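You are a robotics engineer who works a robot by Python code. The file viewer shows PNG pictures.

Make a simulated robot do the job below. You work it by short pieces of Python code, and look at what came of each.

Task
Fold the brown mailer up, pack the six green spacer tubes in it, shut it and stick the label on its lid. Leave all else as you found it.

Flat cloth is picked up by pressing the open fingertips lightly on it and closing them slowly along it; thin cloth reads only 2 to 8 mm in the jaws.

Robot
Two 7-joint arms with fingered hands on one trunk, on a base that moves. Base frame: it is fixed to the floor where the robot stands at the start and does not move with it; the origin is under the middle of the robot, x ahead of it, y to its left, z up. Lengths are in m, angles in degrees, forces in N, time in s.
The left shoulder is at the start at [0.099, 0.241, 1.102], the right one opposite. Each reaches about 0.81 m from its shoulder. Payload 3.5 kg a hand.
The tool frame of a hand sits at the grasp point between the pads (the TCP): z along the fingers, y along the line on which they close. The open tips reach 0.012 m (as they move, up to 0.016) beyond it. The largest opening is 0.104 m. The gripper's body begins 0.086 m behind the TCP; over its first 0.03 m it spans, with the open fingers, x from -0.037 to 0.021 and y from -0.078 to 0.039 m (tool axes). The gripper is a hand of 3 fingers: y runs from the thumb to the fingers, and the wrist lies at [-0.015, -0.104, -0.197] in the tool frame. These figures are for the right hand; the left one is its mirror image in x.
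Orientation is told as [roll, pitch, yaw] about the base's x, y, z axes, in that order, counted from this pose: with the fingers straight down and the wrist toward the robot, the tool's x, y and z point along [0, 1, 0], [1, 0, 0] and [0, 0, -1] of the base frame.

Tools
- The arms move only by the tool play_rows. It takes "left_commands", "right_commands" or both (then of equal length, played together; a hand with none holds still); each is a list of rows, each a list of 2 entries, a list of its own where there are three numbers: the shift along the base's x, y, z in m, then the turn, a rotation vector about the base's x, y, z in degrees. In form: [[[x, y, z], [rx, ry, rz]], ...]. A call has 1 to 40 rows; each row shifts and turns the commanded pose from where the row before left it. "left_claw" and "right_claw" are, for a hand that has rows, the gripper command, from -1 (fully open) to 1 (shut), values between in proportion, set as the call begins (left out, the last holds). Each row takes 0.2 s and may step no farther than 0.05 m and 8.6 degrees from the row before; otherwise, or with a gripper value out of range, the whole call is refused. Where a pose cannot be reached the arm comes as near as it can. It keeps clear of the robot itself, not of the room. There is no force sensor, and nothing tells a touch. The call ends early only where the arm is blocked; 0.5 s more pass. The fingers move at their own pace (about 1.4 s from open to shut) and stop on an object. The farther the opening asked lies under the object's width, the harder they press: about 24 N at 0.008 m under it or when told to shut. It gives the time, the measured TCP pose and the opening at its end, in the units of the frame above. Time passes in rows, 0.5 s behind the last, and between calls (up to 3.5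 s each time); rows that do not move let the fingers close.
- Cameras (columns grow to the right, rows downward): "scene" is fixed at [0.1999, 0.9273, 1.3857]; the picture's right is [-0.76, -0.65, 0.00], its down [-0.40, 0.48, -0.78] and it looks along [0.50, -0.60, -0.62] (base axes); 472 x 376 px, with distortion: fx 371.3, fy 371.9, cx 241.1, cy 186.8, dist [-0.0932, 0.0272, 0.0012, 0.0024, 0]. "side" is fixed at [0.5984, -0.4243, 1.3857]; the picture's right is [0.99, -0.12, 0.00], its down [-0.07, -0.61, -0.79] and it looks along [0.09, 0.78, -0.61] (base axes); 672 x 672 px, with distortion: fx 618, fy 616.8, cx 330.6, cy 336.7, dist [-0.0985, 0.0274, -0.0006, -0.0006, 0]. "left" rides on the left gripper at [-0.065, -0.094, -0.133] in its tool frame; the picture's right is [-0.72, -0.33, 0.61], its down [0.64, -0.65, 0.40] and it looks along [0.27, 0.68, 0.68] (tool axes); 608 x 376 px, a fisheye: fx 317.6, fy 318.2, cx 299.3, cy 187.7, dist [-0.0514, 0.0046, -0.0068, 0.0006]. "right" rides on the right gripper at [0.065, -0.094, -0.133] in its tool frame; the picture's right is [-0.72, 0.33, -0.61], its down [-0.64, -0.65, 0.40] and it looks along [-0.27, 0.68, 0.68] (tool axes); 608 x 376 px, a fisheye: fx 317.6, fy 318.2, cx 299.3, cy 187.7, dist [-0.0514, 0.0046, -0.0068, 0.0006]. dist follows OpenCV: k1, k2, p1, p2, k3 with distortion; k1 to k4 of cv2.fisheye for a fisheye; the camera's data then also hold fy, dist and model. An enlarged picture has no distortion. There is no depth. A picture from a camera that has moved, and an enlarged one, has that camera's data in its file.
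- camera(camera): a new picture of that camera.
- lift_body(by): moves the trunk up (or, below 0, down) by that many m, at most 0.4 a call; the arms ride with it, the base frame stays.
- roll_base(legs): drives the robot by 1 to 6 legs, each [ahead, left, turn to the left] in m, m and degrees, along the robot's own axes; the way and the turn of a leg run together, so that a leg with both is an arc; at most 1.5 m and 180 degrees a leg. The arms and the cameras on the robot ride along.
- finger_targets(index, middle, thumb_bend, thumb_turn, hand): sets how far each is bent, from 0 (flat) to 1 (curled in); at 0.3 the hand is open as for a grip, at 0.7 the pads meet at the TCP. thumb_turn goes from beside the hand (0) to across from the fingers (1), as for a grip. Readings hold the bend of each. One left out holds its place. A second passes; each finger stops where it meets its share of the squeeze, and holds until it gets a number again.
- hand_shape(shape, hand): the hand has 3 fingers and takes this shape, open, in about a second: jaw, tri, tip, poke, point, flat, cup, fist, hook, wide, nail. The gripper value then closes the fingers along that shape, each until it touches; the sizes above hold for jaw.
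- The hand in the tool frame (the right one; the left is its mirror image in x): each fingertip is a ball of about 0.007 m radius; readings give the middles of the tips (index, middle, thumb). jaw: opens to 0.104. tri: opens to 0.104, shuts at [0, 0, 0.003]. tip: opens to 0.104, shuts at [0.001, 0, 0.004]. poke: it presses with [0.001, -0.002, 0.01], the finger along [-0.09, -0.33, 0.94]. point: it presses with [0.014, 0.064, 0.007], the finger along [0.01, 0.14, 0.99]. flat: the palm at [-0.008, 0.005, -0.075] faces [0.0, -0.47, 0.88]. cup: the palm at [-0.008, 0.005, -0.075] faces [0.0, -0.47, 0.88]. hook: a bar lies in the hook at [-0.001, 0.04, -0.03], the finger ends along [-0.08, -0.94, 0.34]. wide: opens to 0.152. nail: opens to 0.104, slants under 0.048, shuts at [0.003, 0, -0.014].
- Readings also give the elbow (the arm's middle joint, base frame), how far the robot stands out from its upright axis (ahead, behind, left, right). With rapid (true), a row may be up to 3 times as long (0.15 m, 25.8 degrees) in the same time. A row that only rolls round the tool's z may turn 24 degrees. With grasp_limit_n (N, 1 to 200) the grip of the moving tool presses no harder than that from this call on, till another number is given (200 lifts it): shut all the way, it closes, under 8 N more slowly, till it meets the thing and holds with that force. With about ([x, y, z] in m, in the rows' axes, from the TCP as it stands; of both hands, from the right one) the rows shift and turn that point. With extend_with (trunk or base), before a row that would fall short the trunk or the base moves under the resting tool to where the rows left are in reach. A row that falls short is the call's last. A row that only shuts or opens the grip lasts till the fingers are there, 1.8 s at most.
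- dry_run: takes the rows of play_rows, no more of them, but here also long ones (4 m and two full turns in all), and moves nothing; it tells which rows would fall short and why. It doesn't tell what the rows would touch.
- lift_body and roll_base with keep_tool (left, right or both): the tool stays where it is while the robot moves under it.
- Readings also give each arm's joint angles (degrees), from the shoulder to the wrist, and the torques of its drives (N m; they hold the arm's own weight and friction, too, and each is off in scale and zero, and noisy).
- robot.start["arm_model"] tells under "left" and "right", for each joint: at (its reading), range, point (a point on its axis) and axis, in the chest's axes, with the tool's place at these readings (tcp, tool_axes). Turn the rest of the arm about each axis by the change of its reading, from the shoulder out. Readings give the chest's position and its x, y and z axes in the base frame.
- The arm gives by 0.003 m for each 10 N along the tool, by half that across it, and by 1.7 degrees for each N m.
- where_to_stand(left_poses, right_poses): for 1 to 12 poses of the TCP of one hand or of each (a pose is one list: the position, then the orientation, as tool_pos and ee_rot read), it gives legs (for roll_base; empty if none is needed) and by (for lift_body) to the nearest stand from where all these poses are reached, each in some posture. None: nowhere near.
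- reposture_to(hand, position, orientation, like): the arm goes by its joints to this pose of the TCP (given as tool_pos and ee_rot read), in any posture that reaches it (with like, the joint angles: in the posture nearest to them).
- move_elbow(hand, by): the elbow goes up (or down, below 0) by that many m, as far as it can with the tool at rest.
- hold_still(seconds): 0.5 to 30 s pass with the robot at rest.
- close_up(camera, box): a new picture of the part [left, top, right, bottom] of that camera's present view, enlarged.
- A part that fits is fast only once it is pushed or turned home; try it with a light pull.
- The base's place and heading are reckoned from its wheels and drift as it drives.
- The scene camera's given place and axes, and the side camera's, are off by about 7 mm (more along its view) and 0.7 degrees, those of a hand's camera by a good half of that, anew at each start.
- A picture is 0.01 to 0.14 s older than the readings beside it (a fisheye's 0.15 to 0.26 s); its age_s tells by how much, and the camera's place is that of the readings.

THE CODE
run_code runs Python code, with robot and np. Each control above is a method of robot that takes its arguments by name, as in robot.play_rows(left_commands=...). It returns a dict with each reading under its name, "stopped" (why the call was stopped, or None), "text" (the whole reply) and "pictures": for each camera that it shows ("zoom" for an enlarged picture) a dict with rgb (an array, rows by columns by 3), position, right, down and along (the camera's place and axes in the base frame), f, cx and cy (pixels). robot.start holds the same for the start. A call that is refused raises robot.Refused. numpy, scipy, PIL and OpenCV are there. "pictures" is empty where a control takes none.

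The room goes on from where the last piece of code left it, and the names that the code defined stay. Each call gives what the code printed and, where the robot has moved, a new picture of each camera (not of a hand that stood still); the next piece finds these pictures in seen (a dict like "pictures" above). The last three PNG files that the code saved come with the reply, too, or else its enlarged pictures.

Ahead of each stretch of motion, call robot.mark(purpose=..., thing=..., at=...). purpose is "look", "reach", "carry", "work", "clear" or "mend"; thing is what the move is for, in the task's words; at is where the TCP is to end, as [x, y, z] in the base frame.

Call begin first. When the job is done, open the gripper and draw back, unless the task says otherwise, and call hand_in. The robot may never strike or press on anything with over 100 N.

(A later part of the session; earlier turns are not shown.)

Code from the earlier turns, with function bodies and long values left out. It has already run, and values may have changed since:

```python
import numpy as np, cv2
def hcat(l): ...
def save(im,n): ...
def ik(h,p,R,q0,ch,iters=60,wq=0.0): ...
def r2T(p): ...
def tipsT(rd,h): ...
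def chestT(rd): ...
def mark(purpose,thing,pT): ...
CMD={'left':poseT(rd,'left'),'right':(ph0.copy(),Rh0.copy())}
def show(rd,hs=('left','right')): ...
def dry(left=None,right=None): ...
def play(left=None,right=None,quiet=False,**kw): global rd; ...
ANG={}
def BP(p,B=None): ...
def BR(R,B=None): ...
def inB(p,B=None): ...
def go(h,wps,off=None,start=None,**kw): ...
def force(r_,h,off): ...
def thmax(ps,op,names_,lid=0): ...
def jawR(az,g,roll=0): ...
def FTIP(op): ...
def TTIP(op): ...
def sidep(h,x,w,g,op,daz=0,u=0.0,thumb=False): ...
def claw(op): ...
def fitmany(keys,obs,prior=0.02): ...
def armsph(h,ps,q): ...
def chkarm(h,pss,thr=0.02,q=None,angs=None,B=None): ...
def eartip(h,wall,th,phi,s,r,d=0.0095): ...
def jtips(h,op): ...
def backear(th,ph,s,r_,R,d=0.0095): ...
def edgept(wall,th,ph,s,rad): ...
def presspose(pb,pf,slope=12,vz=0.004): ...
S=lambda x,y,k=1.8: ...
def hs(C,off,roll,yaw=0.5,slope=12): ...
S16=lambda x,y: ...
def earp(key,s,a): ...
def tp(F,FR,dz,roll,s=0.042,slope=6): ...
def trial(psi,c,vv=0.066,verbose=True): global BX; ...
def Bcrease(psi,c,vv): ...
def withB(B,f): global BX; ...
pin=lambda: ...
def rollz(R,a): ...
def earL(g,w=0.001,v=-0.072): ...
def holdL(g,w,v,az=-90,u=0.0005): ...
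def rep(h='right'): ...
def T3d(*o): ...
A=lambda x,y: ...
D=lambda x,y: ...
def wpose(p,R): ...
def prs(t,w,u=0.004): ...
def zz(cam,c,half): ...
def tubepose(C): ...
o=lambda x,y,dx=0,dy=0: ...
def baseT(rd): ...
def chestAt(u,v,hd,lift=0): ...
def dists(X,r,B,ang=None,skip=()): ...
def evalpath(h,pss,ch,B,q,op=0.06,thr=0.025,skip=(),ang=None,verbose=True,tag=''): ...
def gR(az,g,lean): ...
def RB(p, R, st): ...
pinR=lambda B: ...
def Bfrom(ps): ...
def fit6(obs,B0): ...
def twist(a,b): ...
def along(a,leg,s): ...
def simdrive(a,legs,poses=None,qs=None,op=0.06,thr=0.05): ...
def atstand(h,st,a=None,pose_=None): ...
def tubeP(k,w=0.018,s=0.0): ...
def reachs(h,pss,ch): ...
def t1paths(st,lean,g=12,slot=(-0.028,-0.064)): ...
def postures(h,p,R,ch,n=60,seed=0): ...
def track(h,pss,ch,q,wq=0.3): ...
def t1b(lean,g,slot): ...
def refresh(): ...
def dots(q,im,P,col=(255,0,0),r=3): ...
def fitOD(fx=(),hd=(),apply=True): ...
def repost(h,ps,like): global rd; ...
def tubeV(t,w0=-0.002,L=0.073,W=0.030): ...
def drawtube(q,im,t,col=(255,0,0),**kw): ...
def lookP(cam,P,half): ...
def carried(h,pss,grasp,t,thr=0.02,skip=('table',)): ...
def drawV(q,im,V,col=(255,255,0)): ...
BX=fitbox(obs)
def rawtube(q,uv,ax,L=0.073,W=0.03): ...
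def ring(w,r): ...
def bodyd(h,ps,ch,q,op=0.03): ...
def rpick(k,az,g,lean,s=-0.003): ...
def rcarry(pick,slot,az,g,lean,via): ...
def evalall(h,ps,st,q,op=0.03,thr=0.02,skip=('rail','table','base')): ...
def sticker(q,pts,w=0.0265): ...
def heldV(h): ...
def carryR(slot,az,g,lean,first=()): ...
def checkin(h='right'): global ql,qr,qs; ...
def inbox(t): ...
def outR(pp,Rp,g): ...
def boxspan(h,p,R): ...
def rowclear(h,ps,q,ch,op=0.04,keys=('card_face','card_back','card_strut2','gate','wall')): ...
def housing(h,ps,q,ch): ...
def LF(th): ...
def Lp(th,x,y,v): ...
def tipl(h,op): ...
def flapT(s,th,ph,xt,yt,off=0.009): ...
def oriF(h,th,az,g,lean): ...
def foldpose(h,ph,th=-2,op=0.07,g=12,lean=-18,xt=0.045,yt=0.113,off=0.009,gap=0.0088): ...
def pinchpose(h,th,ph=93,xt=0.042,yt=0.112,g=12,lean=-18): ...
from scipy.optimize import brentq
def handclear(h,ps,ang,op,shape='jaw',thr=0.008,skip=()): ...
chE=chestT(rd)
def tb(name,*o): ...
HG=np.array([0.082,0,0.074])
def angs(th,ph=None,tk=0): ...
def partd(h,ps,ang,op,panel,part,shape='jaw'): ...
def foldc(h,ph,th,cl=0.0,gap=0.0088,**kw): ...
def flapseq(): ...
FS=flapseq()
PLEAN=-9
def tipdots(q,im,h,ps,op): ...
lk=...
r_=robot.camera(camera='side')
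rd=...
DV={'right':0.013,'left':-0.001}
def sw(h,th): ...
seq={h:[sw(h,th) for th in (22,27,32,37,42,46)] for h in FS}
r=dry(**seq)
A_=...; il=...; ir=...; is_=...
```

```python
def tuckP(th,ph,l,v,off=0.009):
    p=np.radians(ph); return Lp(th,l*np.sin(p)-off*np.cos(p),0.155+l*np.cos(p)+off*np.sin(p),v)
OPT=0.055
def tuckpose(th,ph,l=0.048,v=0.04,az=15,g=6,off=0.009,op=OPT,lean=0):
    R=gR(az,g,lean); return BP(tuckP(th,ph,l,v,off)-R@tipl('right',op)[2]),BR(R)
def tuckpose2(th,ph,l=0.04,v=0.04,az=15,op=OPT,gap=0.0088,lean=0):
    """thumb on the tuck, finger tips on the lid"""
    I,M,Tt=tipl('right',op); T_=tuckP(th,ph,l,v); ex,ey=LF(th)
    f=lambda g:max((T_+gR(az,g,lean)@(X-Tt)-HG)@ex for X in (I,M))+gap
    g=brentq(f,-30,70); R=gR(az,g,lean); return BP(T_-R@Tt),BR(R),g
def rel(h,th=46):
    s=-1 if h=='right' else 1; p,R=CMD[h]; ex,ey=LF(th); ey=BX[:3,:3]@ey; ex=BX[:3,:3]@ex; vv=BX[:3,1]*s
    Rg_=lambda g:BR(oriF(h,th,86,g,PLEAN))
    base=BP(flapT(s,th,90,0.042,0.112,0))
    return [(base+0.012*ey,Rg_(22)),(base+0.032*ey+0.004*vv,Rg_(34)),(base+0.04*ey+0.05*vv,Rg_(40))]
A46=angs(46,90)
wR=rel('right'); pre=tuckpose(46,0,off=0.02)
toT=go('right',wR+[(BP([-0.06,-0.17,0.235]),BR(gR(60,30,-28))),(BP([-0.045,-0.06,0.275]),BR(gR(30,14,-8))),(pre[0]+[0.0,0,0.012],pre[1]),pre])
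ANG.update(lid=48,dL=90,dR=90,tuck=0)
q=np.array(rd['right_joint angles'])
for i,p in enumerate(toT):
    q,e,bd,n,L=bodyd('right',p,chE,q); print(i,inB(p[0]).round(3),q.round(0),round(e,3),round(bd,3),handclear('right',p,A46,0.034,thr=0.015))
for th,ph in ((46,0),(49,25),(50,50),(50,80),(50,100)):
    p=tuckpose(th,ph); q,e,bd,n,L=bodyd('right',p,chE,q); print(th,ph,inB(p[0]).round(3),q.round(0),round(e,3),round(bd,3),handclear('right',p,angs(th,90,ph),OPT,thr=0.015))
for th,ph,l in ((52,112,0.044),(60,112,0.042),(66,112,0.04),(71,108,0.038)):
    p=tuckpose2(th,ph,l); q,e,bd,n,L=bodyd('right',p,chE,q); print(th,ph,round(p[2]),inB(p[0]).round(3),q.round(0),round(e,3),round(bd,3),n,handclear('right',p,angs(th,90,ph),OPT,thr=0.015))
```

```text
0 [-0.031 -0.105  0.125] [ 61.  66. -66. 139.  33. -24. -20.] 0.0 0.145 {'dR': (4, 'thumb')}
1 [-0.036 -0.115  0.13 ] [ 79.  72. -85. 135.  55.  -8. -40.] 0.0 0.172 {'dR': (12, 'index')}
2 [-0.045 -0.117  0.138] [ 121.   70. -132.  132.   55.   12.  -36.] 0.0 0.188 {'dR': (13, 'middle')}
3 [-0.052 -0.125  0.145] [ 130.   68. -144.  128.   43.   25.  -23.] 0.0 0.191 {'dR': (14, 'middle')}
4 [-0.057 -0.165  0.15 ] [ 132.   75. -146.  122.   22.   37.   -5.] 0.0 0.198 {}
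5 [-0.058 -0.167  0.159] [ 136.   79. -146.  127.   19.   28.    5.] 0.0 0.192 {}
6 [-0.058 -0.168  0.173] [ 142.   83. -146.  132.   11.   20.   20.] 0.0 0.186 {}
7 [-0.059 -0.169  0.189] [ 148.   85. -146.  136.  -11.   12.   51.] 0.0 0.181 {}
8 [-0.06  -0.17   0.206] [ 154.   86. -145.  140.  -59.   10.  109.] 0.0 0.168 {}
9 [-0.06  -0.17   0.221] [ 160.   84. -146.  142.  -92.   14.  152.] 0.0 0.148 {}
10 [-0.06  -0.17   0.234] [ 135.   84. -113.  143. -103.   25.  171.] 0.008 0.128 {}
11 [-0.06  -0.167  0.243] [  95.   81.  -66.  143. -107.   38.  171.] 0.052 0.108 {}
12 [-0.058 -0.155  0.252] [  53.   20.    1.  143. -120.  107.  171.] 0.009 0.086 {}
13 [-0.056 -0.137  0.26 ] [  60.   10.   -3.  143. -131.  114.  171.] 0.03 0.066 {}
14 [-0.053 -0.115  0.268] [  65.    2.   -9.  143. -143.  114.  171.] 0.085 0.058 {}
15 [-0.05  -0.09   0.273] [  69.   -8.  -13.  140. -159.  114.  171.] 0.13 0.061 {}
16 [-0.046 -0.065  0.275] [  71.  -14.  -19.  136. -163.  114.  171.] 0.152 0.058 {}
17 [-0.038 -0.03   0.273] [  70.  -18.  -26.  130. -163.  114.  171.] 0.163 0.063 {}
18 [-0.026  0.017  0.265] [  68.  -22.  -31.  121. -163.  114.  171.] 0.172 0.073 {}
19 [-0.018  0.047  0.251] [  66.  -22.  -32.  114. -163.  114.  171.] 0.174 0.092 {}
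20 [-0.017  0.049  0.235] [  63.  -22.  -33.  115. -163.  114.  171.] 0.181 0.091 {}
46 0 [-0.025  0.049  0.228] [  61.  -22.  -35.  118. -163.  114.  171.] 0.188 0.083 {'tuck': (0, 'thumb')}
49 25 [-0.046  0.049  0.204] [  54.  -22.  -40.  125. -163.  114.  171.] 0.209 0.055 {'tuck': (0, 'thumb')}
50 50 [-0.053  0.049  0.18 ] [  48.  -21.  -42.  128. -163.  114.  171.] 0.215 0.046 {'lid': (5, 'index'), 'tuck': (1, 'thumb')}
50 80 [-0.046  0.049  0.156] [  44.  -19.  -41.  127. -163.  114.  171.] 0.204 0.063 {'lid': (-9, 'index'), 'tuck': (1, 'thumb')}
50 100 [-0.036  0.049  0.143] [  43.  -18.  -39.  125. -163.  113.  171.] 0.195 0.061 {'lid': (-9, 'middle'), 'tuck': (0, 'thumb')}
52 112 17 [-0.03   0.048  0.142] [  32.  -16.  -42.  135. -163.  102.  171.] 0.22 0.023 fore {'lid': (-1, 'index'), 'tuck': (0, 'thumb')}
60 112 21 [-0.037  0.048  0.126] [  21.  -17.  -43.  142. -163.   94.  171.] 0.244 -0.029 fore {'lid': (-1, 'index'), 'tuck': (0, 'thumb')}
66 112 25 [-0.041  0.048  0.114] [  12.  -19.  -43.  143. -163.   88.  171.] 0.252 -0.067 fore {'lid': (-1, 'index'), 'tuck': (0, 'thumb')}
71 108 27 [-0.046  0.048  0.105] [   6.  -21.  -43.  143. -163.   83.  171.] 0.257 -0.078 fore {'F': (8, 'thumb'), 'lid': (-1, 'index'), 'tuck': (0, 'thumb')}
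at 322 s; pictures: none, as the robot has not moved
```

```python
def flatpose(v_tip=0.092,u=-0.047,w=0.083,az=-75,g=40):
    """middle finger crosses the flap's plane at u, its tip at v_tip"""
    R=gR(az,g,0); tip=np.array([0.011,0.1064,-0.020]); root=np.array([0.012,0.030,-0.080]); d=R@(tip-root); d/=np.linalg.norm(d)
    c=np.array([u,0.119,w]); t=c+d*((v_tip-0.119)/d[1]); return BP(t-R@tip),BR(R)
def rel(h,th=46,g2=20):
    s=-1 if h=='right' else 1; ex,ey=LF(th); ey=BX[:3,:3]@ey; vv=BX[:3,1]*s
    Rg_=lambda g:BR(oriF(h,th,86,g,PLEAN)); base=BP(flapT(s,th,90,0.042,0.112,0))
    return [(base+0.012*ey,Rg_(14)),(base+0.036*ey+0.003*vv,Rg_(g2-3)),(base+0.044*ey+0.05*vv,Rg_(g2))]
for lift in (0.12,0.17,0.22):
    ch=(chE[0]+[0,0,lift],chE[1]); print('LIFT',lift)
    qq={}
    for h in FS:
        q=np.array(rd[h+'_joint angles'])
        for s in np.linspace(0.1,1,10): q,e,pts=ik(h,*CMD[h],q,(chE[0]+[0,0,lift*s],chE[1]),wq=0.3)
        qq[h]=q; print(h,q.round(0),pts[3].round(2))
    pre=tuckpose(46,0,off=0.02,az=25,g=0)
    toT=go('right',rel('right')+[(BP([-0.055,-0.165,0.235]),BR(gR(65,14,-25))),(BP([-0.04,-0.06,0.268]),BR(gR(38,5,-6))),(pre[0]+[0.0,0,0.012],pre[1]),pre])
    tk=[tuckpose(th,ph,az=25,g=g_) for th,ph,g_ in ((46,0,0),(49,25,4),(50,50,10),(50,80,16))]+[tuckpose2(th,ph,l,az=25)[:2] for th,ph,l in ((51,100,0.046),(52,112,0.044),(60,112,0.042),(66,112,0.04),(71,108,0.038))]
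    q=qq['right']
    for i,p in enumerate(toT+tk):
        q,e,bd,n,L=bodyd('right',p,ch,q)
        if i%3==0 or i>=len(toT)+3 or e>1e-3: print('  R',i,inB(p[0]).round(3),q.round(0),round(e,3),round(bd,3),n)
    fp=flatpose(); toF=go('left',rel('left')+[(fp[0]+BX[:3,:3]@[-0.015,0.06,0.02],fp[1]),(fp[0]+[0,0,0.008],fp[1])])
    q=qq['left']
    for i,p in enumerate(toF):
        q,e,bd,n,L=bodyd('left',p,ch,q)
        if i%3==0 or i==len(toF)-1 or e>1e-3: print('  L',i,inB(p[0]).round(3),q.round(0),round(e,3),round(bd,3),n)
```

```text
LIFT 0.12
left [ 44.  59. -69. 127.  -6. -17.  -0.] [-0.35  0.27  0.28]
right [ 38.  56. -62. 127.   5. -19. -15.] [-0.33 -0.69  0.26]
  R 0 [-0.035 -0.113  0.128] [ 44.  61. -67. 127.  11. -14. -17.] 0.0 0.165 wrist
  R 3 [-0.059 -0.165  0.161] [ 55.  77. -77. 131.  18.  -1. -12.] 0.0 0.186 wrist
  R 6 [-0.057 -0.165  0.21 ] [ 77.  77. -82. 141.  42. -26.  -5.] 0.0 0.155 cam
  R 9 [-0.053 -0.157  0.245] [ 86.  69. -76. 141.  55. -49.  14.] 0.0 0.117 cam
  R 12 [-0.044 -0.088  0.266] [ 93.  46. -73. 135.  55. -75.  42.] 0.0 0.106 cam
  R 15 [-0.025  0.025  0.259] [ 95.  19. -77. 115.  52. -87.  62.] 0.0 0.137 fore
  R 18 [-0.027  0.055  0.224] [ 93.  13. -81. 110.  48. -87.  69.] 0.0 0.146 fore
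  R 21 [-0.05   0.054  0.162] [ 83.  17. -94. 123.  17. -84.  83.] 0.0 0.1 fore
  R 22 [-0.041  0.053  0.152] [ 80.  19. -99. 123.   2. -82.  87.] 0.0 0.097 fore
  R 23 [-0.033  0.053  0.144] [ 81.  18. -97. 120.   7. -79.  85.] 0.0 0.112 fore
  R 24 [-0.039  0.053  0.128] [  77.   19. -101.  120.   -2.  -79.   88.] 0.0 0.103 fore
  R 25 [-0.043  0.053  0.115] [  75.   19. -103.  120.   -8.  -79.   90.] 0.0 0.099 fore
  R 26 [-0.048  0.052  0.106] [  73.   19. -104.  119.  -13.  -79.   91.] 0.0 0.094 fore
  L 0 [-0.035  0.114  0.128] [ 50.  62. -74. 127.  -2. -13.  -3.] 0.0 0.165 wrist
  L 3 [-0.064  0.177  0.147] [ 51.  78. -75. 126.   1.  11.   5.] 0.0 0.207 wrist
  L 6 [-0.076  0.204  0.094] [ 55.  76. -84. 111.   1.  27.  22.] 0.0 0.233 palm
  L 9 [-0.083  0.215  0.031] [ 55.  66. -89.  91.   3.  44.  37.] 0.0 0.259 cam
  L 12 [-0.068  0.155  0.008] [ 55.  55. -90.  85.   3.  40.  42.] 0.0 0.24 cam
LIFT 0.17
left [ 35.  54. -64. 118. -14. -11.   1.] [-0.37  0.26  0.3 ]
right [ 31.  51. -60. 118.  -1. -12. -15.] [-0.34 -0.67  0.28]
  R 0 [-0.035 -0.113  0.128] [ 36.  57. -65. 119.   3.  -8. -16.] 0.0 0.171 fore
  R 3 [-0.059 -0.165  0.161] [ 40.  72. -67. 124.   8.   2. -10.] 0.0 0.194 wrist
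  R 6 [-0.057 -0.165  0.21 ] [ 62.  75. -77. 136.  30. -22.  -1.] 0.0 0.163 cam
  R 9 [-0.053 -0.157  0.245] [ 72.  68. -72. 140.  44. -46.  14.] 0.0 0.127 cam
  R 12 [-0.044 -0.088  0.266] [ 78.  45. -70. 135.  44. -75.  39.] 0.0 0.117 cam
  R 15 [-0.025  0.025  0.259] [ 82.  18. -73. 116.  41. -89.  57.] 0.0 0.147 fore
  R 18 [-0.027  0.055  0.224] [ 79.  12. -76. 109.  37. -88.  63.] 0.0 0.153 fore
  R 21 [-0.05   0.054  0.162] [ 68.  18. -89. 118.   6. -81.  75.] 0.0 0.111 fore
  R 22 [-0.041  0.053  0.152] [ 65.  20. -93. 117.  -8. -76.  79.] 0.0 0.108 fore
  R 23 [-0.033  0.053  0.144] [ 66.  19. -92. 114.  -3. -75.  77.] 0.0 0.123 fore
  R 24 [-0.039  0.053  0.128] [ 63.  20. -94. 114. -12. -73.  81.] 0.0 0.114 fore
  R 25 [-0.043  0.053  0.115] [ 60.  20. -95. 112. -18. -71.  83.] 0.0 0.109 fore
  R 26 [-0.048  0.052  0.106] [ 58.  20. -97. 111. -23. -70.  85.] 0.0 0.103 fore
  L 0 [-0.035  0.114  0.128] [ 40.  58. -69. 119. -11.  -8.  -0.] 0.0 0.172 fore
  L 3 [-0.064  0.177  0.147] [ 34.  71. -62. 118.  -8.  14.   6.] 0.0 0.216 wrist
  L 6 [-0.076  0.204  0.094] [ 39.  69. -70. 102.  -6.  31.  22.] 0.0 0.243 palm
  L 9 [-0.083  0.215  0.031] [ 43.  58. -77.  79.  -5.  49.  38.] 0.0 0.267 cam
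  L 12 [-0.068  0.155  0.008] [ 45.  48. -80.  72.  -5.  47.  44.] 0.0 0.24 fore
LIFT 0.22
left [ 27.  48. -59. 109. -20.  -4.  -0.] [-0.39  0.23  0.32]
right [ 26.  46. -58. 109.  -5.  -5. -16.] [-0.36 -0.66  0.31]
  R 0 [-0.035 -0.113  0.128] [ 31.  52. -63. 109.  -3.  -2. -16.] 0.0 0.175 fore
  R 3 [-0.059 -0.165  0.161] [ 31.  66. -63. 116.   2.   6. -10.] 0.0 0.201 fore
  R 6 [-0.057 -0.165  0.21 ] [ 51.  71. -74. 130.  19. -18.   1.] 0.0 0.172 cam
  R 9 [-0.053 -0.157  0.245] [ 61.  66. -71. 136.  34. -42.  13.] 0.0 0.137 cam
  R 12 [-0.044 -0.088  0.266] [ 66.  44. -68. 133.  35. -72.  35.] 0.0 0.128 cam
  R 15 [-0.025  0.025  0.259] [ 70.  17. -70. 114.  31. -87.  51.] 0.0 0.148 fore
  R 18 [-0.027  0.055  0.224] [ 67.  11. -73. 106.  27. -87.  57.] 0.0 0.149 fore
  R 21 [-0.05   0.054  0.162] [ 56.  18. -84. 112.  -3. -74.  68.] 0.0 0.112 fore
  R 22 [-0.041  0.053  0.152] [ 52.  20. -86. 110. -17. -68.  74.] 0.0 0.105 fore
  R 23 [-0.033  0.053  0.144] [ 54.  18. -86. 107. -11. -67.  72.] 0.0 0.116 fore
  R 24 [-0.039  0.053  0.128] [ 50.  19. -87. 106. -20. -64.  76.] 0.0 0.106 fore
  R 25 [-0.043  0.053  0.115] [ 48.  19. -88. 104. -26. -62.  79.] 0.0 0.1 fore
  R 26 [-0.048  0.052  0.106] [ 45.  19. -88. 102. -32. -60.  82.] 0.0 0.094 fore
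  L 0 [-0.035  0.114  0.128] [ 31.  52. -64. 109. -19.  -2.   0.] 0.0 0.176 fore
  L 3 [-0.064  0.177  0.147] [ 25.  64. -56. 109. -14.  18.   6.] 0.0 0.222 fore
  L 6 [-0.076  0.204  0.094] [ 32.  61. -64.  92. -11.  35.  21.] 0.0 0.254 palm
  L 9 [-0.083  0.215  0.031] [ 38.  49. -72.  64.  -9.  55.  36.] 0.0 0.241 fore
  L 12 [-0.068  0.155  0.008] [ 41.  38. -74.  55. -10.  55.  42.] 0.0 0.205 fore
at 322 s; pictures: none, as the robot has not moved
```

```python
print(rd['chest position'],rd['chest axes'])
mark('work','lid of the brown mailer',CMD['right'][0])
rd=robot.lift_body(by=0.15,keep_tool='both'); print(rd['stopped'],rd['t'],rd['chest position'],rd['chest axes'],rd['trunk travel left (down, up)']); show(rd); refresh()
for h in FS: print(h,[inB(t).round(4).tolist() for t in tipsT(rd,h)],r2T(rd[h+'_elbow']).round(2))
A_=angs(46,97)
qr,ir=lk('right',[40,60,350,370],A_); ql,il=lk('left',[258,60,568,370],A_); qs,is_=lk('side',[190,190,440,440],A_)
save(hcat([ir,il,is_]),'a.png')
```

```text
[0.1844, 0.1639, 1.1081] [[0.949, 0.2277, -0.2182], [-0.2333, 0.9724, 0.0], [0.2121, 0.0509, 0.9759]]
None 324.4 [0.1403, 0.1525, 1.2567] [[0.9685, 0.2323, -0.09], [-0.2333, 0.9724, -0.0001], [0.0875, 0.0211, 0.9959]] [-0.353, 0.401]
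left T [-0.0607 -0.0958  0.1227] err [-0.8  0.3 -0.8] rot [-0.2 -0.2 -0.1] w 0.0053 q [40, 53, -71, 114, -4, -10, -2]
   tips [[-0.061, -0.1017, 0.1174], [-0.0528, -0.1027, 0.1321], [-0.0583, -0.09, 0.1194]] bend [0.71, 0.7, 0.68, 1.0] tq [7.96, 3.34, 3.86, 3.27, -0.04, 0.38, 0.1]
right T [-0.054  -0.2998  0.1222] err [-0.8  1.6 -1.3] rot [-0.1  0.1  0.1] w 0.005 q [37, 51, -67, 113, 9, -12, -17]
   tips [[-0.0557, -0.3068, 0.117], [-0.0459, -0.3034, 0.129], [-0.0497, -0.3236, 0.1157]] bend [0.73, 0.73, 0.58, 1.0] tq [7.49, 4.27, 4.28, 4.6, 0.01, 0.57, -0.02]
left [[-0.0312, 0.1031, 0.1174], [-0.023, 0.1019, 0.1321], [-0.0281, 0.1147, 0.1194]] [-0.37  0.25  0.29]
right [[-0.0327, -0.102, 0.117], [-0.0227, -0.0989, 0.129], [-0.0272, -0.119, 0.1157]] [-0.35 -0.67  0.28]
at 324 s; pictures: scene, side, a.png
```

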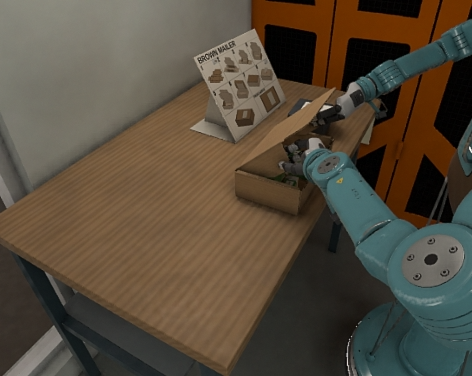

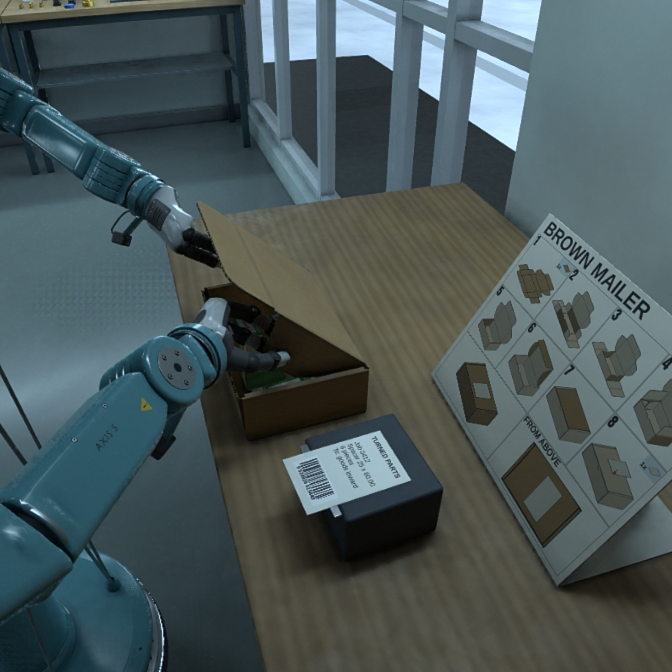

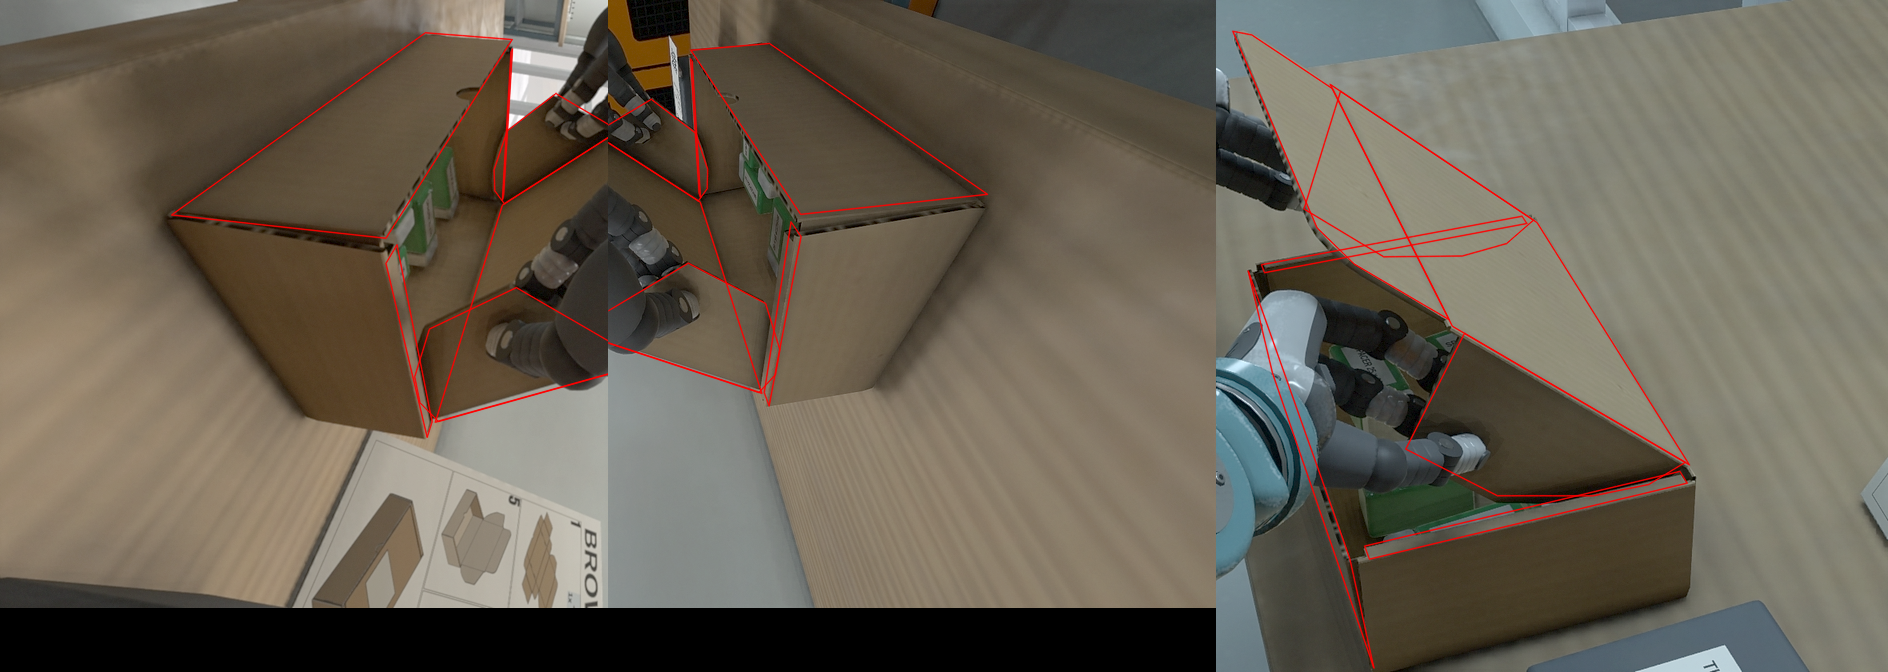

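```python
chE=chestT(rd)
def rel(h,th=46,g2=18,out=0.065):
    s=-1 if h=='right' else 1; ex,ey=LF(th); ey=BX[:3,:3]@ey; vv=BX[:3,1]*s
    Rg_=lambda g:BR(oriF(h,th,86,g,PLEAN)); base=BP(flapT(s,th,90,0.042,0.112,0))
    return [(base+0.012*ey-0.006*vv,Rg_(13)),(base+0.036*ey+0.003*vv,Rg_(g2-3)),(base+0.044*ey+out*vv,Rg_(g2))]
pre=tuckpose(46,0,off=0.016,az=25,g=0)
p0,R_=CMD['right']; o1=(p0-BX[:3,1]*0.004,R_)
toT=[o1,o1]+go('right',rel('right')+[(BP([-0.055,-0.18,0.235]),BR(gR(65,14,-25))),(BP([-0.04,-0.07,0.272]),BR(gR(38,5,-6))),(pre[0]+[0.0,-0.005,0.016],pre[1]),pre],start=o1)
q=np.array(rd['right_joint angles'])
for i,p in enumerate(toT):
    q,e,bd,n,L=bodyd('right',p,chE,q); hc=handclear('right',p,A46,OPT,thr=0.018)
    if hc or e>1e-3 or bd<0.04: print(i,inB(p[0]).round(3),q.round(0),round(e,3),round(bd,3),hc)
r=dry(right=toT); print(len(toT))
```

```text
0 [-0.031 -0.099  0.122] [ 37.  51. -67. 113.   9. -11. -17.] 0.0 0.17 {'dR': (6, 'thumb')}
1 [-0.031 -0.099  0.122] [ 37.  51. -67. 113.   9. -11. -17.] 0.0 0.17 {'dR': (6, 'thumb')}
2 [-0.036 -0.108  0.129] [ 44.  55. -74. 115.  13.  -9. -18.] 0.0 0.181 {'dR': (16, 'thumb')}
19 [-0.022  0.055  0.229] [ 94.  13. -94.  99.  54. -70.  68.] 0.0 0.174 {'tuck': (7, 'thumb')}
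DRY: every row is in reach
right fingertips at the last pose, as now bent (base frame): [[0.564, 0.31, 1.032], [0.577, 0.3, 1.029], [0.553, 0.295, 1.03]]
20
at 324 s; pictures: scene, side
```

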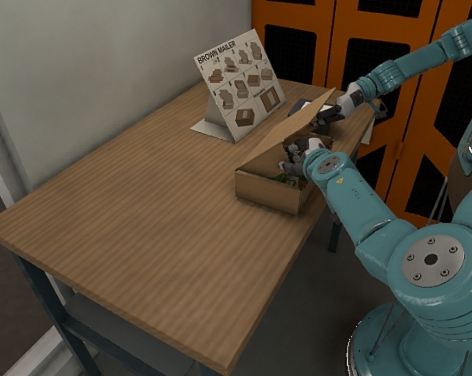

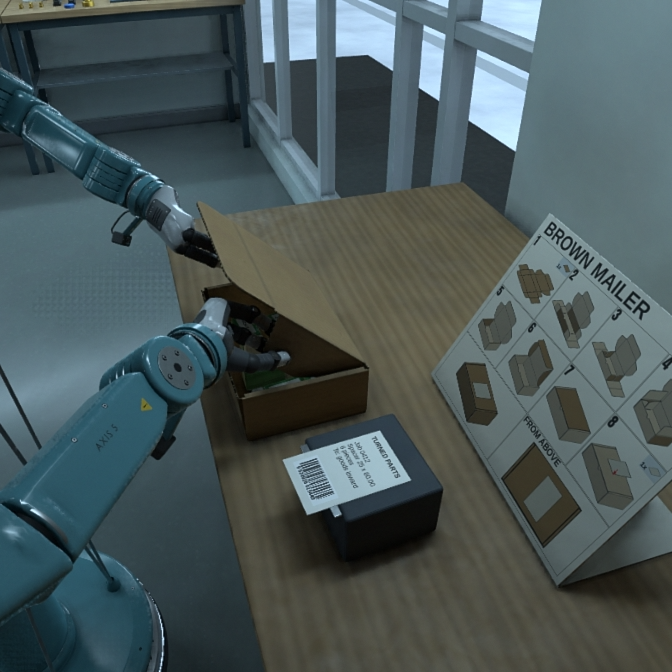

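```python
mark('reach','tuck flap of the brown mailer',pre[0])
play(right=toT,right_claw=claw(OPT))
A_={**angs(46,97),'dR':90}
qs,is_=lk('side',[170,150,430,410],A_); qc,ic=lk('scene',[215,70,375,230],A_); ql,il=lk('left',[158,20,514,376],A_)
save(hcat([is_,ic,il]),'a.png')
```

```text
right T [-0.0485 -0.1502  0.2318] err [ 1.3 -0.3  2.8] rot [ 0.2 -0.2 -0.2] w 0.0544 q [96, 13, -96, 99, 55, -68, 70]
   tips [[-0.0212, -0.1296, 0.2277], [-0.0133, -0.1446, 0.2282], [-0.0805, -0.1668, 0.2282]] bend [0.49, 0.49, 0.49, 1.0] tq [11.56, 0.64, 5.37, -0.1, -0.51, 0.16, -0.07]
at 330 s; pictures: scene, right, side, a.png
```

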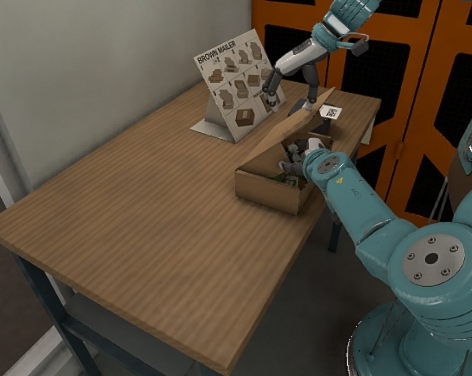

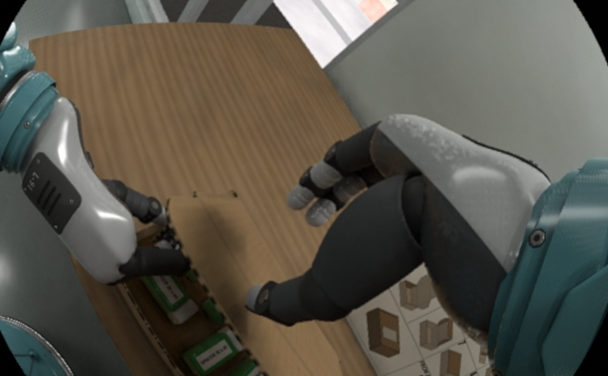

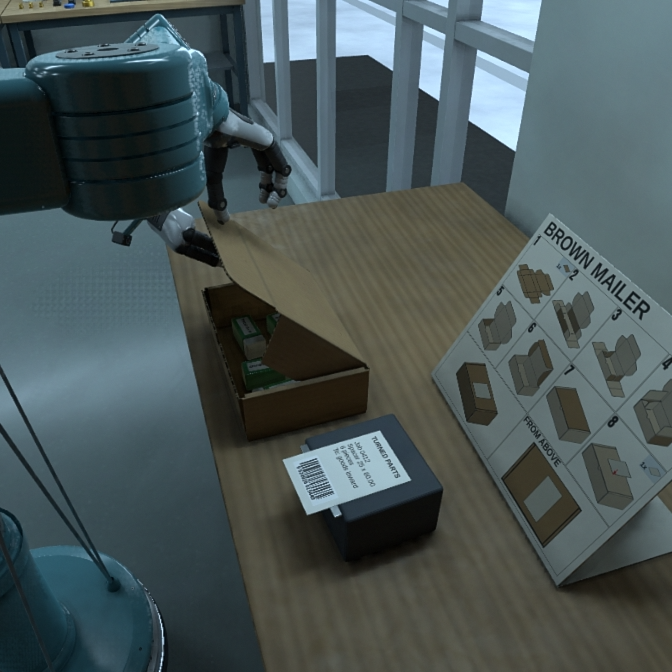

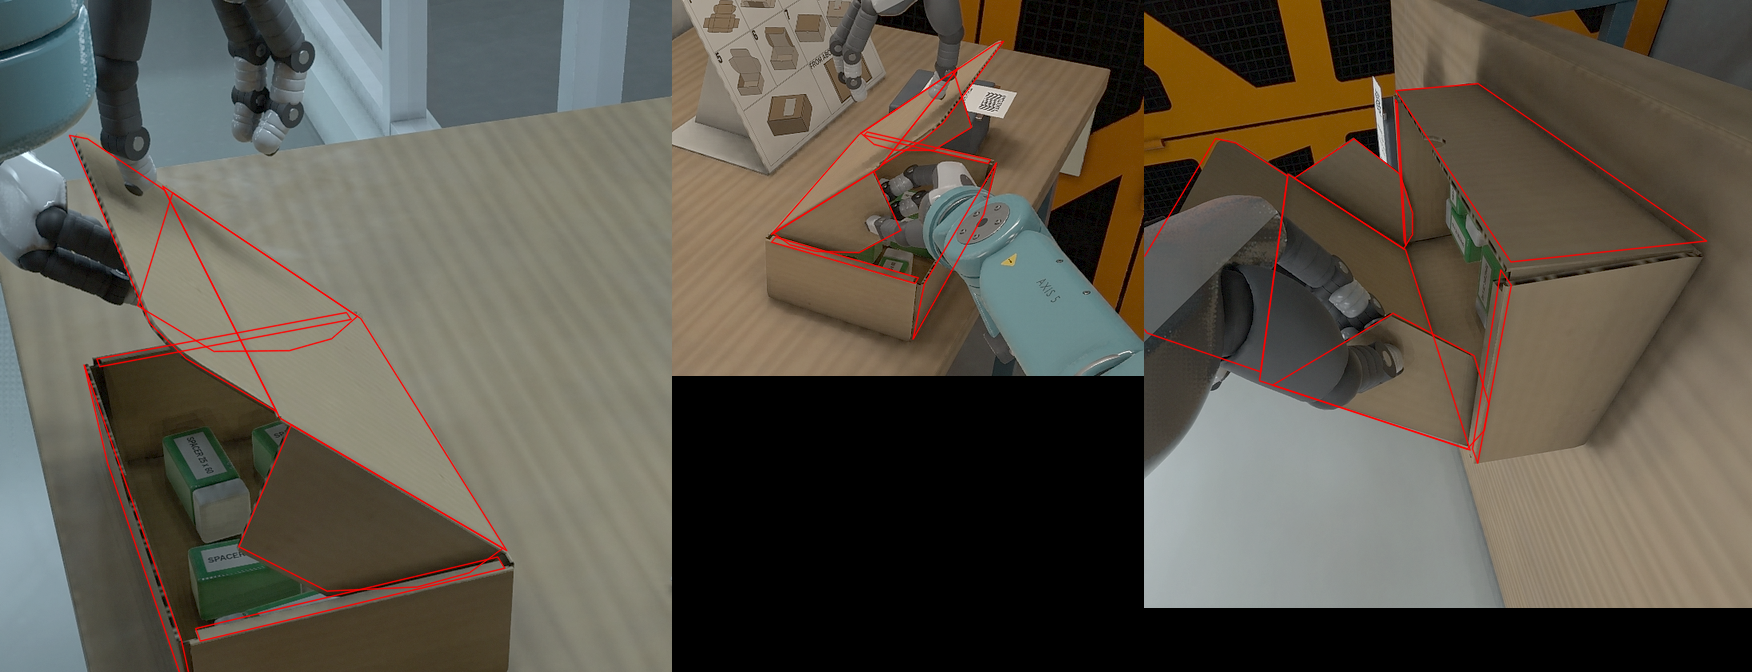

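```python
fp=flatpose(v_tip=0.094,u=-0.047,w=0.083,az=-75,g=40)
wayF=(fp[0]+BX[:3,:3]@[-0.018,0.065,0.04],fp[1])
p0,R_=CMD['left']; o1=(p0+BX[:3,1]*0.004,R_)
toF=[o1,o1]+go('left',rel('left',out=0.06)+[wayF],start=o1)
q=np.array(rd['left_joint angles'])
for i,p in enumerate(toF):
    q,e,bd,n,L=bodyd('left',p,chE,q); hc=handclear('left',p,A46,0.04,thr=0.015)
    if hc or e>1e-3 or bd<0.04: print(i,inB(p[0]).round(3),q.round(0),round(e,3),round(bd,3),hc)
print('flat at way',handclear('left',wayF,A46,0.04,'flat',thr=0.04),'at fp',handclear('left',fp,angs(50,90,100),0.04,'flat',thr=0.025))
r=dry(left=toF+go('left',[fp],start=wayF))
if 'every row' in r['text']:
    mark('reach','left wall of the brown mailer',fp[0])
    play(left=toF,left_claw=claw(0.04),quiet=True)
    rd=robot.hand_shape(shape='flat',hand='left'); show(rd)
    print([inB(t).round(4).tolist() for t in tipsT(rd,'left')],rd['left_fingertips'])
    qs,is_=lk('side',[170,150,430,410],A46); qc,ic=lk('scene',[215,100,375,260],A46); ql,il=lk('left',[158,0,534,376],A46)
    save(hcat([is_,ic,il]),'a.png')
```

```text
0 [-0.031  0.113  0.123] [ 40.  54. -71. 113.  -4.  -9.  -2.] 0.0 0.177 {'dL': (14, 'thumb')}
1 [-0.031  0.113  0.123] [ 40.  54. -71. 113.  -4.  -9.  -2.] 0.0 0.177 {'dL': (14, 'thumb')}
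2 [-0.036  0.109  0.129] [ 47.  56. -78. 115.  -1.  -9.  -3.] 0.0 0.18 {'dL': (11, 'thumb')}
flat at way {'dL': (36, 'middle')} at fp {'F': (6, 'index'), 'tuck': (24, 'index'), 'dL': (2, 'middle'), 'oL': (0, 'index'), 'sL': (-1, 'index'), 'iL': (-1, 'index')}
DRY: every row is in reach
left fingertips at the last pose, as now bent (base frame): [[0.501, 0.391, 0.803], [0.516, 0.397, 0.805], [0.5, 0.402, 0.796]]
left T [-0.1194  0.0146  0.0398] err [ 1.2 -1.1 -0.3] rot [ 0.  -0.  -0.4] w 0.0961 q [57, 55, -100, 71, 9, 55, 42]
   tips [[-0.1141, -0.0445, 0.117], [-0.0888, -0.0491, 0.1185], [-0.1608, -0.0086, 0.1091]] bend [0.03, 0.01, 0.34, 0.19] tq [9.21, 5.2, 4.11, 0.73, 0.56, 0.69, 0.11]
right T [-0.0483 -0.1505  0.2321] err [ 1.6 -0.5  3.1] rot [ 0.1 -0.  -0.1] w 0.0556 q [96, 13, -96, 99, 55, -68, 69]
   tips [[-0.021, -0.1298, 0.2279], [-0.013, -0.1448, 0.2284], [-0.0803, -0.1672, 0.2286]] bend [0.49, 0.49, 0.48, 1.0] tq [11.0, 0.13, 5.0, -0.28, -0.37, 0.09, -0.05]
[[-0.0824, 0.1621, 0.117], [-0.0573, 0.1567, 0.1185], [-0.1279, 0.1995, 0.1091]] [[-0.0116, 0.0942, -0.0218], [0.0113, 0.104, -0.0155], [-0.0462, 0.0526, -0.0464]]
at 334 s; pictures: scene, left, side, a.png
```

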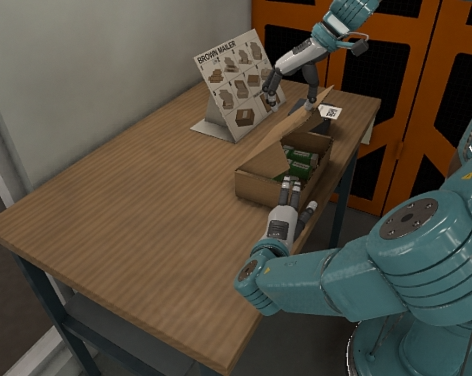

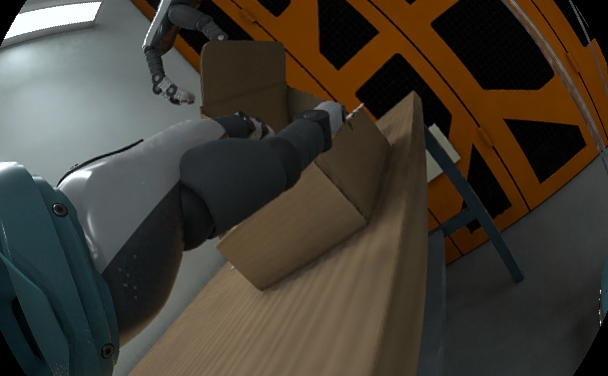

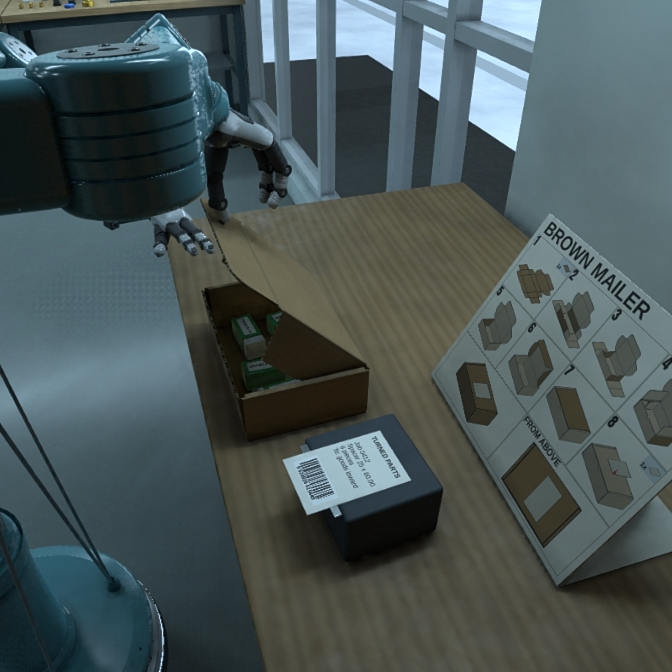

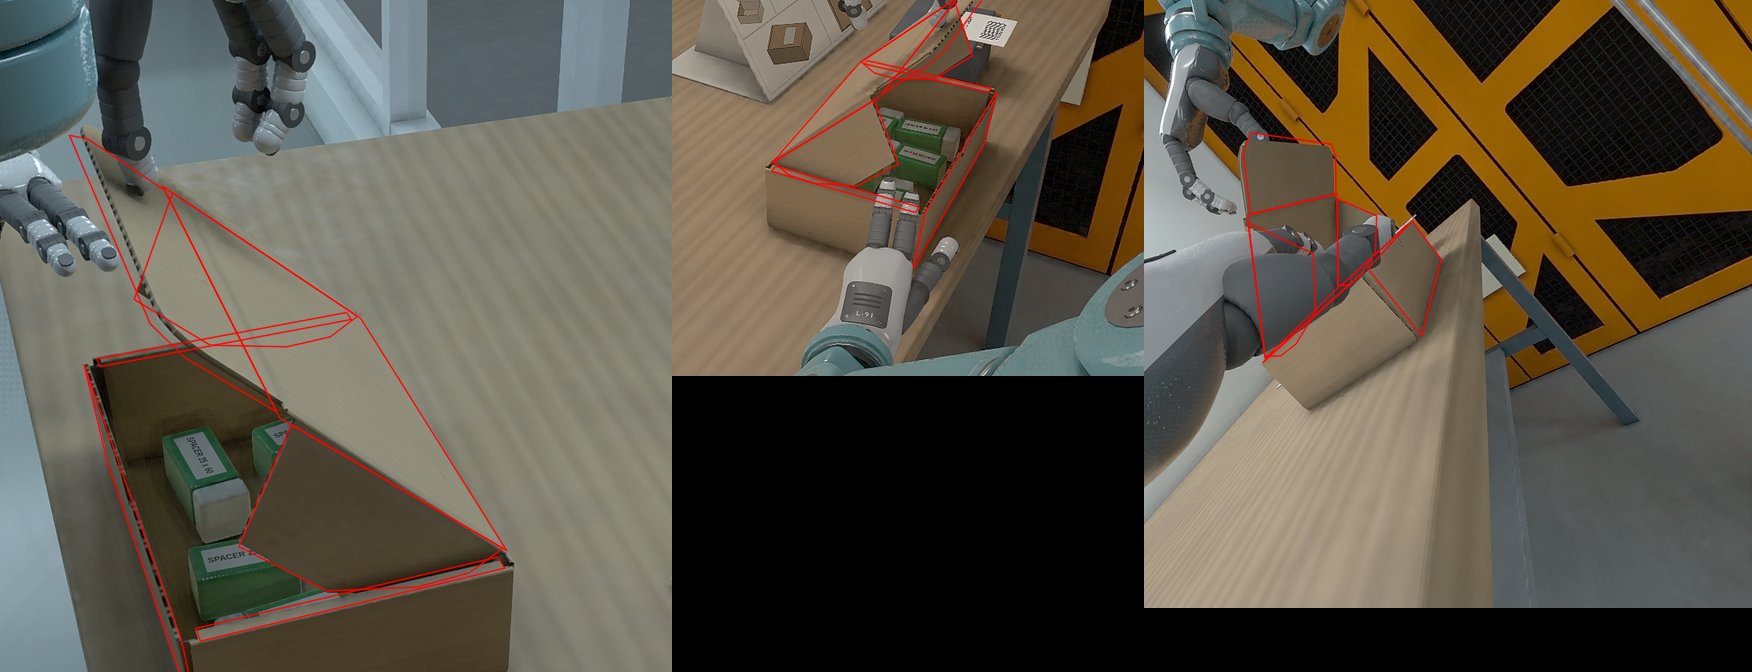

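```python
ins=go('left',[(fp[0]+BX[:3,:3]@[-0.010,0.022,0.016],fp[1]),(fp[0]+[0,0,0.008],fp[1]),(fp[0]+[0,0,-0.005],fp[1])],n=5)
for p in ins: print(handclear('left',p,angs(44.5,90),0.04,'flat',thr=0.012))
F0=force(rd,'left',np.array([0,0.085,-0.036]))[0]
play(left=ins); print(F0,force(rd,'left',np.array([0,0.085,-0.036])))
print([inB(t).round(4).tolist() for t in tipsT(rd,'left')],rd['left_fingertips'])
A_=angs(44.5,90)
qs,is_=lk('side',[170,190,390,410],A_); qc,ic=lk('scene',[225,130,345,250],A_); qr,ir=lk('right',[60,110,320,370],A_)
save(hcat([is_,ic,ir]),'a.png')
```

```text
{}
{'dL': (9, 'middle')}
{'dL': (4, 'middle')}
{'F': (11, 'index'), 'dL': (7, 'middle'), 'oL': (6, 'index'), 'sL': (6, 'index'), 'iL': (6, 'index')}
{'F': (4, 'index'), 'oL': (-5, 'middle'), 'sL': (-6, 'index'), 'iL': (-5, 'index')}
left T [-0.099  -0.0499 -0.0036] err [ 1.5 -1.2  1.3] rot [-0.2  0.  -0.4] w 0.0 q [54, 42, -100, 61, 12, 52, 39]
   tips [[-0.0944, -0.1088, 0.0788], [-0.0689, -0.1128, 0.0805], [-0.1344, -0.0733, 0.0682]] bend [0.0, 0.0, 0.7, 0.0] tq [8.42, 4.12, 2.93, 0.49, 0.13, 0.12, 0.0]
[ 1.1 -0.1  0.4] (array([ 1. , -0.4, -2.6]), array([ 0.03,  0.25, -0.19, -0.75, -0.27, -0.69, -0.06]))
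[[-0.0648, 0.0971, 0.0788], [-0.0395, 0.0923, 0.0805], [-0.1037, 0.1339, 0.0682]] [[-0.0124, 0.0974, -0.0256], [0.0109, 0.1069, -0.0198], [-0.0407, 0.0558, -0.0468]]
at 335 s; pictures: scene, left, side, a.png
```

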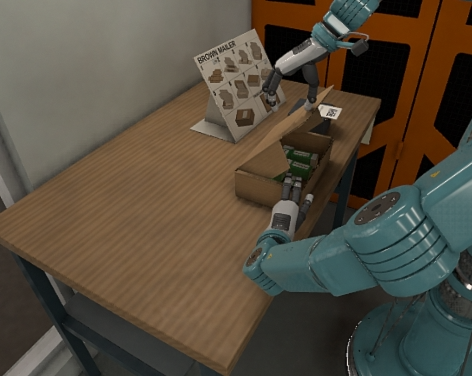

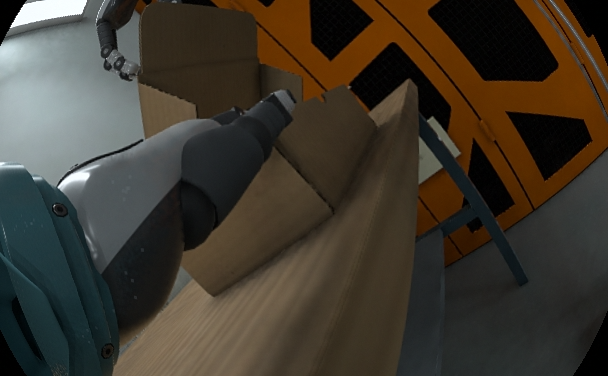

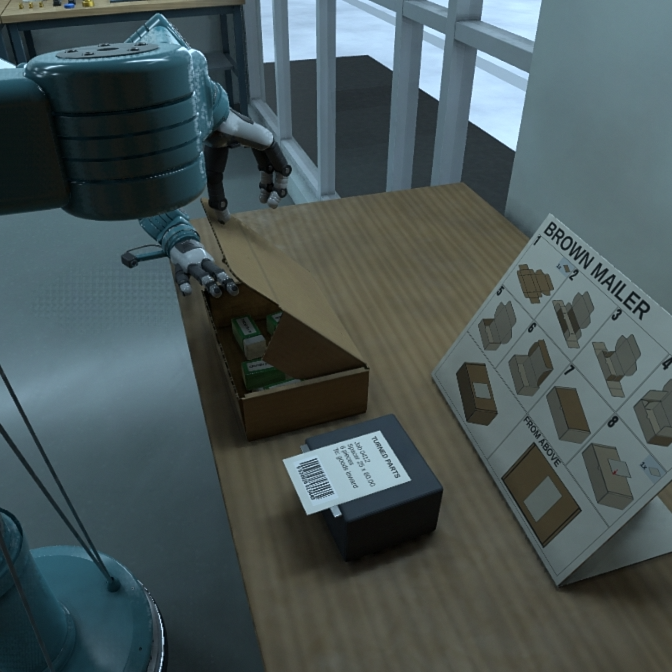

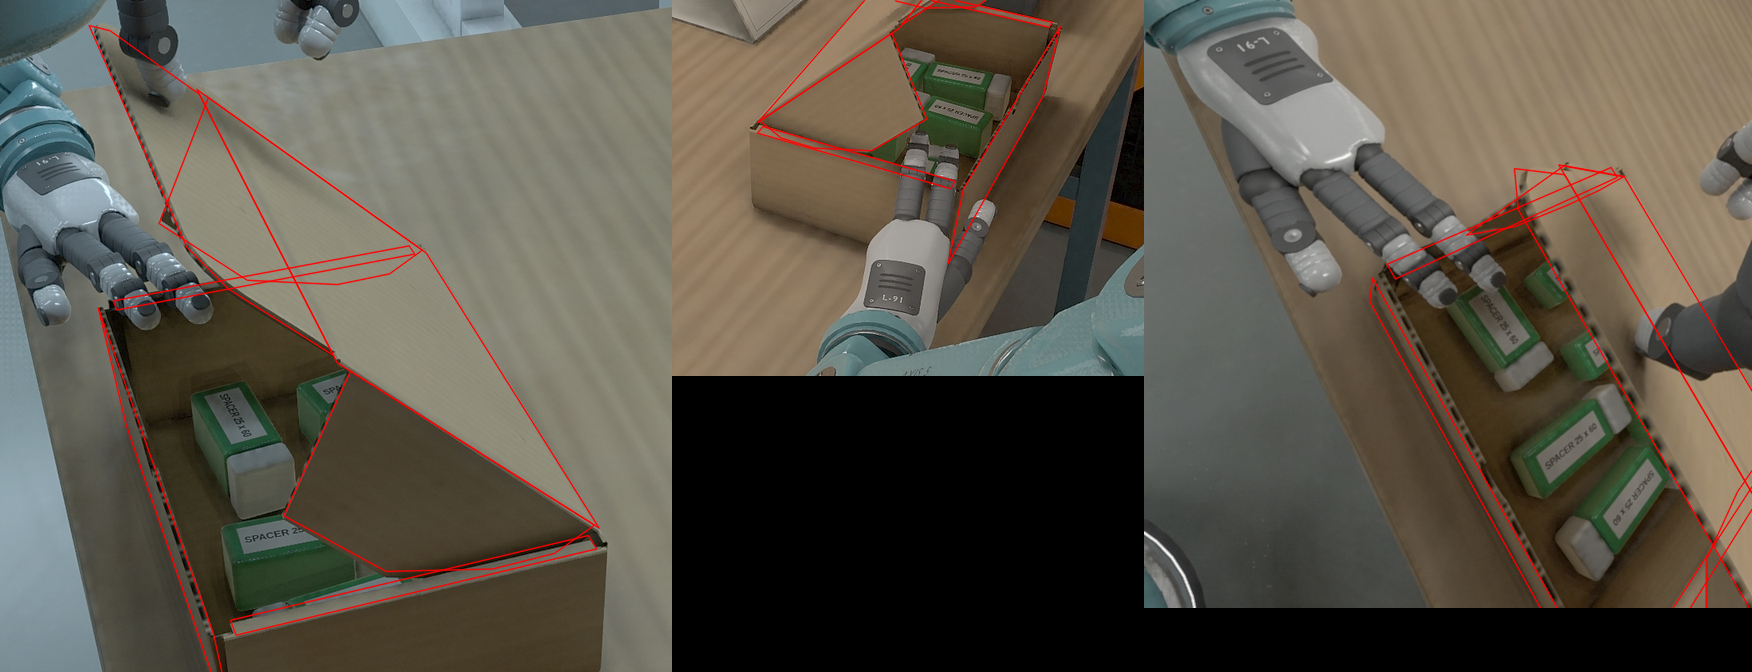

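```python
pl=(CMD['left'][0]+[0,0,-0.004],CMD['left'][1])
def tk(th,ph,l,g): return tuckpose(th,ph,l=l,az=25,g=g)
sR=[tk(45,0,0.048,0),tk(46,10,0.048,1),tk(47.5,21,0.048,3),tk(48.5,33,0.047,5),tk(49,45,0.046,8)]
mark('work','tuck flap of the brown mailer',sR[-1][0])
play(left=[pl],right=sR)
print(force(rd,'left',np.array([0,0.085,-0.036]))[0],force(rd,'right',tipl('right',OPT)[2])[0])
def looktuck(A):
    global qs,qc,ql,qr
    qs,is_=lk('side',[170,190,390,410],A); qc,ic=lk('scene',[225,80,355,210],A); ql,il=lk('left',[100,0,400,240],A)
    save(hcat([is_,ic,il]),'a.png')
looktuck(angs(49,90,45))
```

```text
left T [-0.0991 -0.0502 -0.0037] err [ 1.4 -1.5  5.2] rot [-0.9 -0.3 -0.4] w 0.0 q [53, 41, -100, 60, 12, 53, 38]
   tips [[-0.0939, -0.1069, 0.0798], [-0.0708, -0.1122, 0.0786], [-0.1348, -0.0728, 0.0682]] bend [0.0, 0.01, 0.7, 0.0] tq [6.67, 4.53, 0.54, -1.19, -0.62, -1.09, -0.1]
right T [-0.0782 -0.1522  0.1922] err [ 0.8 -1.   3.5] rot [ 0.1 -0.  -0.2] w 0.0554 q [90, 15, -101, 110, 36, -69, 84]
   tips [[-0.0507, -0.1314, 0.1927], [-0.0428, -0.1465, 0.1933], [-0.1091, -0.1693, 0.1838]] bend [0.49, 0.49, 0.48, 1.0] tq [8.27, -0.47, 3.3, -0.13, -0.03, -0.02, -0.11]
[ 1.2 -0.  -8.7] [ 1.5  0.6 -8. ]
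at 337 s; pictures: scene, right, side, a.png
```

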